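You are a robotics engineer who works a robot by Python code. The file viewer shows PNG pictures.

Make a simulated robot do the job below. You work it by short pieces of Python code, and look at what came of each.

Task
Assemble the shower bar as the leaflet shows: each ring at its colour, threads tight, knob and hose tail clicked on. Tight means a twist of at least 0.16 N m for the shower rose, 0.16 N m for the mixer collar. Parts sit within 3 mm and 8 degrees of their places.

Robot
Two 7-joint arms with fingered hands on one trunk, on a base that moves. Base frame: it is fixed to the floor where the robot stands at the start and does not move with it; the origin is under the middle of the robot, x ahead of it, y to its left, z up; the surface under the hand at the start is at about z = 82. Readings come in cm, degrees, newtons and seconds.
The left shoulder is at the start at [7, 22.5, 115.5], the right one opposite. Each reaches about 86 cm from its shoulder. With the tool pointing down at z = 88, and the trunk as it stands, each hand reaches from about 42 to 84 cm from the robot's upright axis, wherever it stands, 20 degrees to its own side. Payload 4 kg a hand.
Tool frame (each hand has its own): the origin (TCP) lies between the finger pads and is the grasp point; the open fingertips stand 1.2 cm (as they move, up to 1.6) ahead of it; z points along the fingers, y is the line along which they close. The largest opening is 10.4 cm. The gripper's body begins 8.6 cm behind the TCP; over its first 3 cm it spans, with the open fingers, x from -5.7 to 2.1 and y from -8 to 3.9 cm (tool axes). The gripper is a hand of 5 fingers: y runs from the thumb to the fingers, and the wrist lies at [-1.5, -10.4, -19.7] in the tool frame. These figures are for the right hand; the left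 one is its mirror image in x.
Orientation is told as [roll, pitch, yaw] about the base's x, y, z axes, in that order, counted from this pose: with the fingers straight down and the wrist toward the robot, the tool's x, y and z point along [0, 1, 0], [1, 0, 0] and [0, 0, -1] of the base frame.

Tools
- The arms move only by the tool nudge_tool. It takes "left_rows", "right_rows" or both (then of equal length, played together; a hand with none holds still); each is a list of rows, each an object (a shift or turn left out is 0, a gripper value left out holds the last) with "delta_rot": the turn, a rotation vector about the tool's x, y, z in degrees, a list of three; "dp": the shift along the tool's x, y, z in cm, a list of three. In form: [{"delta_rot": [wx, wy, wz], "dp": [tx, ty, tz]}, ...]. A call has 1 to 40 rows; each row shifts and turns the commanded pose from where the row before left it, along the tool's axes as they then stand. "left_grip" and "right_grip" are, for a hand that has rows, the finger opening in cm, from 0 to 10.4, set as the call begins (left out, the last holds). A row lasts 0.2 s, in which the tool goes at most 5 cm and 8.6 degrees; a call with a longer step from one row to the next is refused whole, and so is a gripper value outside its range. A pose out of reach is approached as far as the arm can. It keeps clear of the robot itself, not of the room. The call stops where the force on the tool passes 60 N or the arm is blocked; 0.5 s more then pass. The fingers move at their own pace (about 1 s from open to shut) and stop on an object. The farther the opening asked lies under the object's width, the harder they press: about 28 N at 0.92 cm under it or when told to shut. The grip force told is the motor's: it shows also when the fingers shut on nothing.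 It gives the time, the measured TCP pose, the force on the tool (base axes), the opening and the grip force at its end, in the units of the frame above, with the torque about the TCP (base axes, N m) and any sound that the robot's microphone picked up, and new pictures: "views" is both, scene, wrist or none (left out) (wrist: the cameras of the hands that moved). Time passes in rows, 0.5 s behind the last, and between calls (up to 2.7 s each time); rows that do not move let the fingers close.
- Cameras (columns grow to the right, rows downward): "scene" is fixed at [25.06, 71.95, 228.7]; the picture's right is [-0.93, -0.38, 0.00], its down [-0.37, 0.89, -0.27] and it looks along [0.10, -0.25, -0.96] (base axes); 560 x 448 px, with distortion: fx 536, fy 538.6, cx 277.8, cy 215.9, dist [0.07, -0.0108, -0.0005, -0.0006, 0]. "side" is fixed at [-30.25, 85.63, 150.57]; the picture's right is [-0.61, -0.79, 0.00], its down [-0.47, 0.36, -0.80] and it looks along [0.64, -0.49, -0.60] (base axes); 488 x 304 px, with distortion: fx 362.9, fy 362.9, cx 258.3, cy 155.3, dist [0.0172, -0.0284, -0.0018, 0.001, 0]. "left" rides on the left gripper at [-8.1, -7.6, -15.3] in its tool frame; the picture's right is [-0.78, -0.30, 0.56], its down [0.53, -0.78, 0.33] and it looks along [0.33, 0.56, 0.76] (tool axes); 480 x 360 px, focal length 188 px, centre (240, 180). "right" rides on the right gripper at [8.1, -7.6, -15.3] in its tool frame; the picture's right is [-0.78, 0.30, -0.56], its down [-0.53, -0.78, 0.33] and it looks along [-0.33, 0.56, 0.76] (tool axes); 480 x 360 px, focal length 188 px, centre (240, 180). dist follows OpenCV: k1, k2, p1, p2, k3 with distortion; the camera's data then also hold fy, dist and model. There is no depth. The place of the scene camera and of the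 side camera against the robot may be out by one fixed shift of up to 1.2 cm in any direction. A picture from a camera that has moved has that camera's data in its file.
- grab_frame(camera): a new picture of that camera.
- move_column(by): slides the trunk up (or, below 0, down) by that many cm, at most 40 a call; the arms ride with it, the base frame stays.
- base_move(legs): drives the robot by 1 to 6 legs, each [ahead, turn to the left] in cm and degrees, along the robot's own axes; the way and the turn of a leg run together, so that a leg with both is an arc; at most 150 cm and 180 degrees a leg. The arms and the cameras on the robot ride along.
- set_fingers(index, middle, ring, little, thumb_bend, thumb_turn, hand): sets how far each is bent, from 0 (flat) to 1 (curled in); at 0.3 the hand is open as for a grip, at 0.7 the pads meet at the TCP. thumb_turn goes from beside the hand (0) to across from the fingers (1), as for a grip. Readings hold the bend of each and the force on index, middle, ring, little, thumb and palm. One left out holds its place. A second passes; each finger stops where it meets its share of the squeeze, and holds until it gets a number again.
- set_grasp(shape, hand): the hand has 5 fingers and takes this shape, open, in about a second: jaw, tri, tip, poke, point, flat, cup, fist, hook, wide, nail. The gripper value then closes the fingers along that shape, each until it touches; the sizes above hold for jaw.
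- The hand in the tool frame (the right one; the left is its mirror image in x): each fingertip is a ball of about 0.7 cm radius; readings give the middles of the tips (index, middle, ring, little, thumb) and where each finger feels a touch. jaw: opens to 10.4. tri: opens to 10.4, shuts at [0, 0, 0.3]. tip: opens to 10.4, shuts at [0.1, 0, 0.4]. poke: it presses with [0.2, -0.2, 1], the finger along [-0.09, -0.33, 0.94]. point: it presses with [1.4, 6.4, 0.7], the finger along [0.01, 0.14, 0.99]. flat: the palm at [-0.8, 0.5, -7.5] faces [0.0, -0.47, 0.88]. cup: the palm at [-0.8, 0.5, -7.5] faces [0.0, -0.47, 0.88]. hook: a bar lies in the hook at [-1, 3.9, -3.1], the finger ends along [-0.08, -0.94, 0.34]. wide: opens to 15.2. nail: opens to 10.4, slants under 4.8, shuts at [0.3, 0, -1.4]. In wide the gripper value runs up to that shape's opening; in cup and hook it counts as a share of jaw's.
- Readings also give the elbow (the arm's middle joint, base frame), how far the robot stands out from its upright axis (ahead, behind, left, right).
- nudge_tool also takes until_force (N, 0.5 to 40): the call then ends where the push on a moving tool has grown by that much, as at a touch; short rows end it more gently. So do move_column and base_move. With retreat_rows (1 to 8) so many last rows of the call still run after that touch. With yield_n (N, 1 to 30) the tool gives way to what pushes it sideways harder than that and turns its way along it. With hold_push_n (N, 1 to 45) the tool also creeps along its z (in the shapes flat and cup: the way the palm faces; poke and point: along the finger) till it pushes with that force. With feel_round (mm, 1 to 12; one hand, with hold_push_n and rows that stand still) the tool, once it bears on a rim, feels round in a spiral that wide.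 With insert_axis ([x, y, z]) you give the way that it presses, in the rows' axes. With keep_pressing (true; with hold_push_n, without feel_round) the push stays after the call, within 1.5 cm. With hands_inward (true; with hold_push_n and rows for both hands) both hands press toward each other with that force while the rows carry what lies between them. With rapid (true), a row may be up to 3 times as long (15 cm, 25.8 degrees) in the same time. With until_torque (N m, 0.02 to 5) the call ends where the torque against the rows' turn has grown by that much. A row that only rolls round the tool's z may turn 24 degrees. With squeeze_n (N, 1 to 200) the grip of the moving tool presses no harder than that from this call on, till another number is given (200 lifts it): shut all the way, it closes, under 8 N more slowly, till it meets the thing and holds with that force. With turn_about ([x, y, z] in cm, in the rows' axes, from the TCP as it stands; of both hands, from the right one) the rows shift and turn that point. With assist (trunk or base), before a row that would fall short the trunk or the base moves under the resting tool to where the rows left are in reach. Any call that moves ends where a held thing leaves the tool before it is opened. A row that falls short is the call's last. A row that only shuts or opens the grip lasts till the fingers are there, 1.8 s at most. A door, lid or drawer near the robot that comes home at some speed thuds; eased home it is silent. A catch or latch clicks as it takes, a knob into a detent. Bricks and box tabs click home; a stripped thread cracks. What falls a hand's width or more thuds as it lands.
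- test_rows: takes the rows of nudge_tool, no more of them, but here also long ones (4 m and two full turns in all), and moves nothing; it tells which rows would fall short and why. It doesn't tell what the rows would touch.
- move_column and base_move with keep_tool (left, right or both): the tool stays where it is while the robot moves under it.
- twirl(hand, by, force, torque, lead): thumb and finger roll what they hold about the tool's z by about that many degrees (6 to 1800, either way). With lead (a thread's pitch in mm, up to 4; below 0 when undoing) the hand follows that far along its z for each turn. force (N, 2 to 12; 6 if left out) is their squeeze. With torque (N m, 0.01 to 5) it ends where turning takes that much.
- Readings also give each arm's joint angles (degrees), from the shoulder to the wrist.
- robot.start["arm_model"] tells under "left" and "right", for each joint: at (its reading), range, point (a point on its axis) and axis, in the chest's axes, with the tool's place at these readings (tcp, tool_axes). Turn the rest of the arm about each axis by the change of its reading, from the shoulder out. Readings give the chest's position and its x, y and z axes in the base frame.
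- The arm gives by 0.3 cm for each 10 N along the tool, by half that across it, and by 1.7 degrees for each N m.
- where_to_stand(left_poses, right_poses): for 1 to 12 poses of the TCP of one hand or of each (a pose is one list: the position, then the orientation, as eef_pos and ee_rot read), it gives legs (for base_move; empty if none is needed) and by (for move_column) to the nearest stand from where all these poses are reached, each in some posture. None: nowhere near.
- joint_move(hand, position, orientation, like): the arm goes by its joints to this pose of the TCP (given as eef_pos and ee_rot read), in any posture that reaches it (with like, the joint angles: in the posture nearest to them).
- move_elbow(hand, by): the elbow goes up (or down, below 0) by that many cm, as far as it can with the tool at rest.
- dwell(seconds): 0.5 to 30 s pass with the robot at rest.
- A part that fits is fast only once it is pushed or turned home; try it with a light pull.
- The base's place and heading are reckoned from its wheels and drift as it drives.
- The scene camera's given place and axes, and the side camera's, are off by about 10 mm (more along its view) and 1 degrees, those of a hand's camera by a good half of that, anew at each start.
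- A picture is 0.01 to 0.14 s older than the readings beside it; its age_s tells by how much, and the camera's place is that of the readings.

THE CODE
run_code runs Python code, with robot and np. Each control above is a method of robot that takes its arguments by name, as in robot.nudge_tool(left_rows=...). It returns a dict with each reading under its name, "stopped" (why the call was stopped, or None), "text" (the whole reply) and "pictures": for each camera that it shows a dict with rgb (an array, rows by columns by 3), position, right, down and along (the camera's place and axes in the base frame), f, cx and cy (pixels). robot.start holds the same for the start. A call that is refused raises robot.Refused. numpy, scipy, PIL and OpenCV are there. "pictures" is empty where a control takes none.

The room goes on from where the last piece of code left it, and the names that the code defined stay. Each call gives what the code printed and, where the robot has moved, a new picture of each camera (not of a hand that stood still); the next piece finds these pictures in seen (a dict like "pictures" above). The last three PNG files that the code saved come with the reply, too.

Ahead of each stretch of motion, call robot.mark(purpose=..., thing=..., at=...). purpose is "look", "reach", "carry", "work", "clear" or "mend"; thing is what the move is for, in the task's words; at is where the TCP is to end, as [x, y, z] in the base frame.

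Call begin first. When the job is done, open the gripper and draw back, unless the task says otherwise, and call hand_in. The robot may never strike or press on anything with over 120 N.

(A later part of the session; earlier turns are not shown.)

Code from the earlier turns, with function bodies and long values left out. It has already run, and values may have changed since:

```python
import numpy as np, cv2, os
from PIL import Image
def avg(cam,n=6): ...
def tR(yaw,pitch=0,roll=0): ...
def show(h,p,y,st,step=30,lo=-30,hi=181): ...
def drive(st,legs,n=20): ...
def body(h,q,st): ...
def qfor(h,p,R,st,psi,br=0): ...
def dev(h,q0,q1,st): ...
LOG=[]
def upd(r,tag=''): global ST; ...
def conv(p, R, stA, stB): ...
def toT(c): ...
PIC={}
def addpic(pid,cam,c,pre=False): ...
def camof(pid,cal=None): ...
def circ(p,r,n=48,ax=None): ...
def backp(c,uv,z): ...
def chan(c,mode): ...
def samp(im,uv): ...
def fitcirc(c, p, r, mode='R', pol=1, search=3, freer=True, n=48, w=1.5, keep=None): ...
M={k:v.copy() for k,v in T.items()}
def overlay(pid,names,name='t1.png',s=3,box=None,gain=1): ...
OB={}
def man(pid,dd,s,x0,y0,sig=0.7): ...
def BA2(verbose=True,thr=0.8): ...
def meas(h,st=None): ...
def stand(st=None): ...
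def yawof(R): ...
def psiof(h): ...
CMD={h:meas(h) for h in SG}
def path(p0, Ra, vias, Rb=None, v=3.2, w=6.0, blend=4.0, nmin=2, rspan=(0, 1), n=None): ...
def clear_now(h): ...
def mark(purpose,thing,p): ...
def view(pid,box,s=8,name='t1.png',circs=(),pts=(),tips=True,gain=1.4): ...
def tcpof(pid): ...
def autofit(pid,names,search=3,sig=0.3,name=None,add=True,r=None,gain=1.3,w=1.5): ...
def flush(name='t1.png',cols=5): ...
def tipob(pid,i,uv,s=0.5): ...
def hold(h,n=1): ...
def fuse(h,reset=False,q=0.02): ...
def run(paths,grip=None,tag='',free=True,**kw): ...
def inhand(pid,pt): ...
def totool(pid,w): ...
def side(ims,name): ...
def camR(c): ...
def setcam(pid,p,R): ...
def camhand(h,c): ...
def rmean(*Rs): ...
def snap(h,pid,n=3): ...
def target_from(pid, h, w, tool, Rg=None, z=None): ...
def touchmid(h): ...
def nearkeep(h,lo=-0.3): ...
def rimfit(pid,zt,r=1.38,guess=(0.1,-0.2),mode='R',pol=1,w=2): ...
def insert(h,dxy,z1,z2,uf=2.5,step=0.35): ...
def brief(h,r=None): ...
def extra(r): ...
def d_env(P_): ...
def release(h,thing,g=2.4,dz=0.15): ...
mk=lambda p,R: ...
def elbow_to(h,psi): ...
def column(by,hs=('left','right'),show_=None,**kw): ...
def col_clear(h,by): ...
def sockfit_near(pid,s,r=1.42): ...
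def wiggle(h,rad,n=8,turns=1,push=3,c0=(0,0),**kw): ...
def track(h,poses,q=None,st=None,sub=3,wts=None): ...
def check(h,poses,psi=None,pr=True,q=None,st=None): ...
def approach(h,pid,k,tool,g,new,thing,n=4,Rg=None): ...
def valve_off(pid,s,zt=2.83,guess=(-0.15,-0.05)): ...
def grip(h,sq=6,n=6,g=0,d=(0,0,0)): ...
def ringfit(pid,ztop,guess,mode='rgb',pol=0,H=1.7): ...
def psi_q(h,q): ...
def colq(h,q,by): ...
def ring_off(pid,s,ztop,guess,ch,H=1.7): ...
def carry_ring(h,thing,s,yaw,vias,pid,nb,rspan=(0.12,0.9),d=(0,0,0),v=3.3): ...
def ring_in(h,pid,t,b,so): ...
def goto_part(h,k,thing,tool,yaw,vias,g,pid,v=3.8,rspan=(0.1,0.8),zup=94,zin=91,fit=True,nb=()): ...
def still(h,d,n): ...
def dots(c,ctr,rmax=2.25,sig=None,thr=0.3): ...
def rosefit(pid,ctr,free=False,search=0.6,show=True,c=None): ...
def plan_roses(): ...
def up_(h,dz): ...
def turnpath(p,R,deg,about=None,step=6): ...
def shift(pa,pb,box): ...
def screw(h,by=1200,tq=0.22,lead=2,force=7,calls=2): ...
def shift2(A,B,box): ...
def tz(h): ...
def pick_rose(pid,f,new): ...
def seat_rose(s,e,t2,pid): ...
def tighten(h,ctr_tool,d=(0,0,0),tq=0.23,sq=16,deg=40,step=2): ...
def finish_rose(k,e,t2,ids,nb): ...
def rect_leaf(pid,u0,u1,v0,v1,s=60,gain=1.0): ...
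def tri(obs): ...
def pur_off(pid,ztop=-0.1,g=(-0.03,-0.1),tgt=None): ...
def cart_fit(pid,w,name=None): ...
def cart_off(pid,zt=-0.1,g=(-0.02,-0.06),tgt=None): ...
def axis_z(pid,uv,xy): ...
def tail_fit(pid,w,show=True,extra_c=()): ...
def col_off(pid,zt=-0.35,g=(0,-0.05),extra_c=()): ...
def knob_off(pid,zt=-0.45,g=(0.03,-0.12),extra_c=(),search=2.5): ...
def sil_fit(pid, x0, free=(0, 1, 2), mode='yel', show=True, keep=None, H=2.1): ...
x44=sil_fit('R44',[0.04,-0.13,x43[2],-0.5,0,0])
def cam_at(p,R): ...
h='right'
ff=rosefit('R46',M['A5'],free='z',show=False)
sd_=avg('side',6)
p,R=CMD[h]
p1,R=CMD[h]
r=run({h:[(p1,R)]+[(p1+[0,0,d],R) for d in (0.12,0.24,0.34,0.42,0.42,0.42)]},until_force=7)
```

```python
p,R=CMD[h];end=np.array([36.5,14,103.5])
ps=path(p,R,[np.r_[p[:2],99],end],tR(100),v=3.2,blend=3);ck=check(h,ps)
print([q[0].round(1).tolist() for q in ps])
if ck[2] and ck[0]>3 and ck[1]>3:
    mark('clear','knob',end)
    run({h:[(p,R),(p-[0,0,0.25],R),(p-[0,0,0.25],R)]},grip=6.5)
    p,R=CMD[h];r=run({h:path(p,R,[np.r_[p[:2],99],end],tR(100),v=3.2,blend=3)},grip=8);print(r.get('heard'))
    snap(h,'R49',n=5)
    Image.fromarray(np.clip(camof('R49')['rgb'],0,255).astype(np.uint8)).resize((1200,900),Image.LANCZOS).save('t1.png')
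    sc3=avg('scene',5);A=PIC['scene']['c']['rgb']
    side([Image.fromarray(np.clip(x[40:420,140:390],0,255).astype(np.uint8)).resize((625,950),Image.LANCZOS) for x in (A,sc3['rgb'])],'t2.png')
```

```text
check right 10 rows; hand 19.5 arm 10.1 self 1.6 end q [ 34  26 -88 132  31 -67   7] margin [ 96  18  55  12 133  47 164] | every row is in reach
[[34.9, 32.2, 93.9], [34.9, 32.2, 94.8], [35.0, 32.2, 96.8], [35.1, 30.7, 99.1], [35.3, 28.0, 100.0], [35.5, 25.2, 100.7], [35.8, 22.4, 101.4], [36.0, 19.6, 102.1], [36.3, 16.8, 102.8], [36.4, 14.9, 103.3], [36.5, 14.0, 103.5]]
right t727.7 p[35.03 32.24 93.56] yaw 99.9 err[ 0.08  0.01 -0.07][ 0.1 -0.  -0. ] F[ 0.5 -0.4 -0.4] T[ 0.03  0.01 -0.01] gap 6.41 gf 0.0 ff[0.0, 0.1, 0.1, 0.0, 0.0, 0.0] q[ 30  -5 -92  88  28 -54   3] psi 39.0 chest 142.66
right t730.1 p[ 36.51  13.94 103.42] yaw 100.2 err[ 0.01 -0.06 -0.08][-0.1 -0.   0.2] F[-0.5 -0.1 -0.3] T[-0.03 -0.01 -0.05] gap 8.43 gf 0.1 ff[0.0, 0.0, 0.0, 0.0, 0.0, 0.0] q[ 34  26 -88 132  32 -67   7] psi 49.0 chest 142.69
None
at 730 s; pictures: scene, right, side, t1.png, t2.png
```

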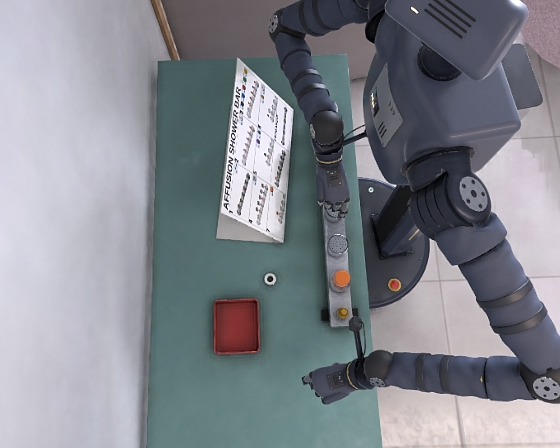

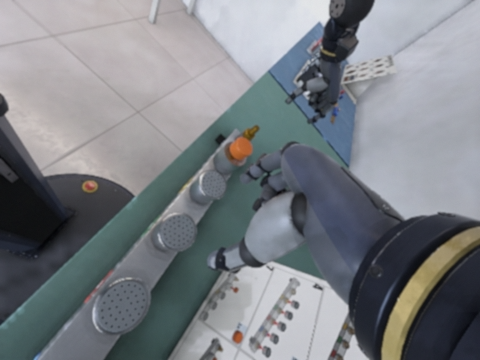

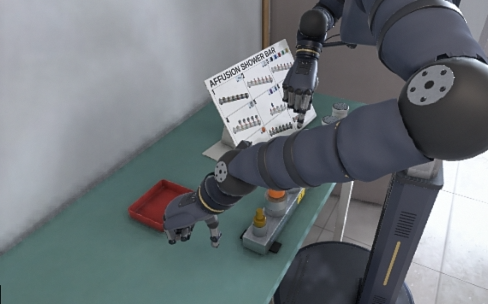

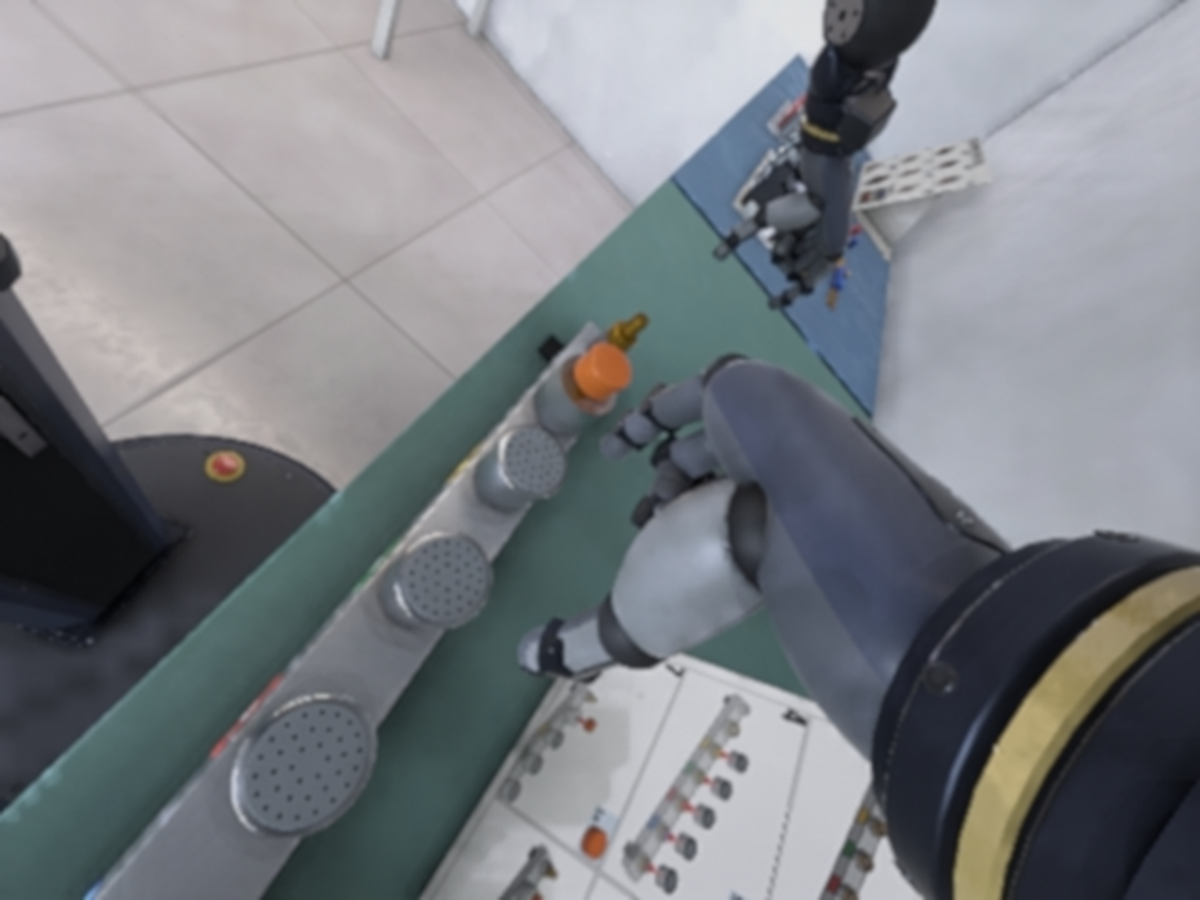

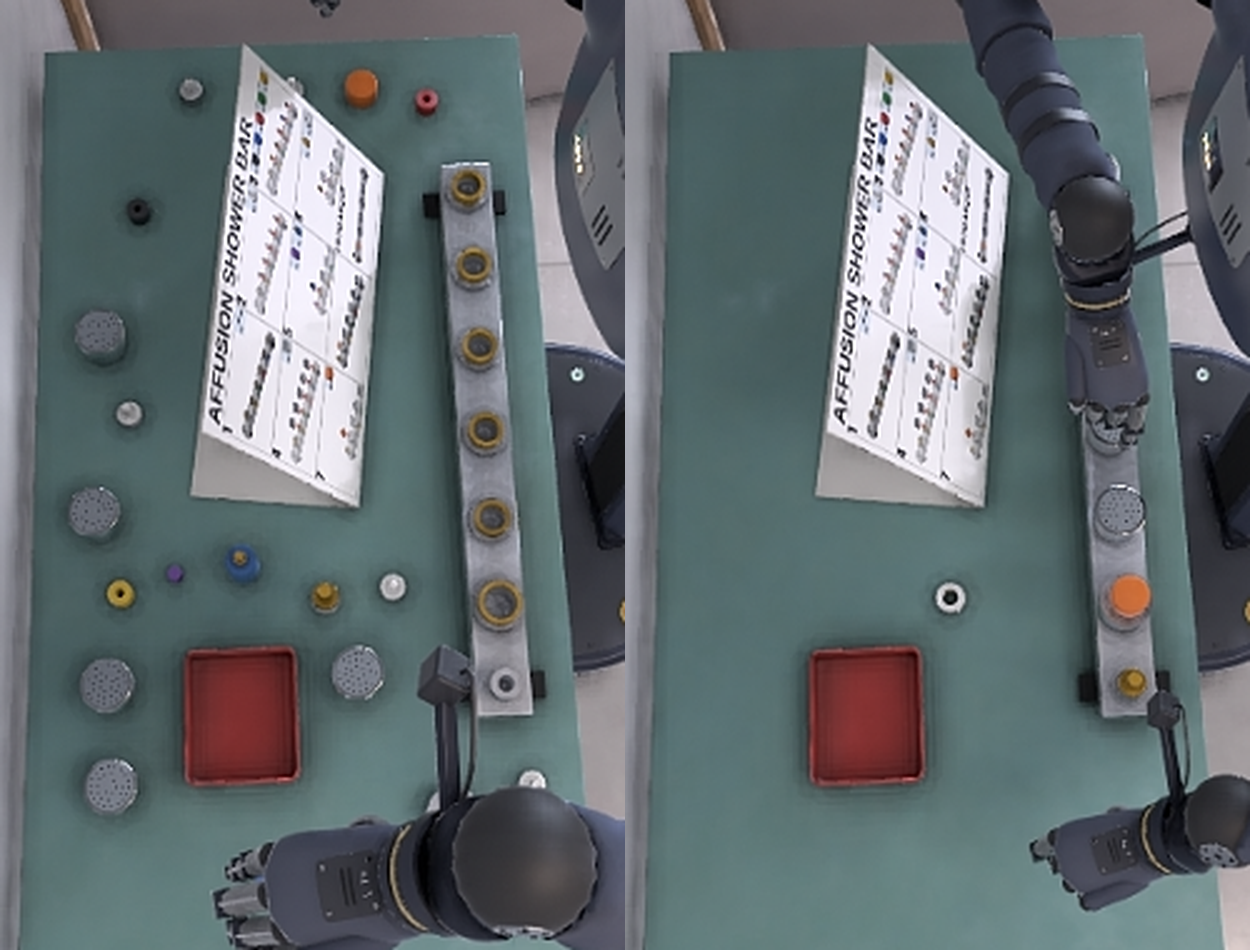

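```python
for k in ['A3','A4','A5']: rosefit('R49',M[k],free='z',show=False)
for nm,box in [('leaflet',(222,150,280,240)),('tray',(208,293,266,360)),('bar end',(325,318,352,331))]: print(nm,shift2(PIC['scene']['c']['rgb'],sc3['rgb'],box))
print([(r['time'],r['heard']) for t,r in LOG if r.get('heard')])
print('max force read',max(np.linalg.norm(r[h+'_ft_force']) for t,r in LOG for h in('left','right') if h+'_ft_force' in r).round(1))
print([(r.get('time'),r['stopped'][:70]) for t,r in LOG if r.get('stopped') and 'as much as was asked' not in r['stopped'] and 'torque' not in r['stopped']])
```

```text
R49 rose [35.49  2.58 91.16] phase 39.9 tilt [0. 0.] n 36 rms 0.06
R49 rose [35.33 12.6  91.18] phase 9.8 tilt [0. 0.] n 36 rms 0.08
R49 rose [35.2  22.66 91.12] phase 55.1 tilt [0. 0.] n 23 rms 0.11
leaflet (array([-0.04, -0.  ]), 0.981)
tray (array([0.02, 0.05]), 0.952)
bar end (array([-0.58, -0.04]), 0.757)
[(644.0, 'snap'), (722.9, 'snap')]
max force read 6.9
[(394.6, 'the grip shut on nothing')]
at 730 s; pictures: none, as the robot has not moved
```

Request:
hand_in()

```text
Handed in.
```

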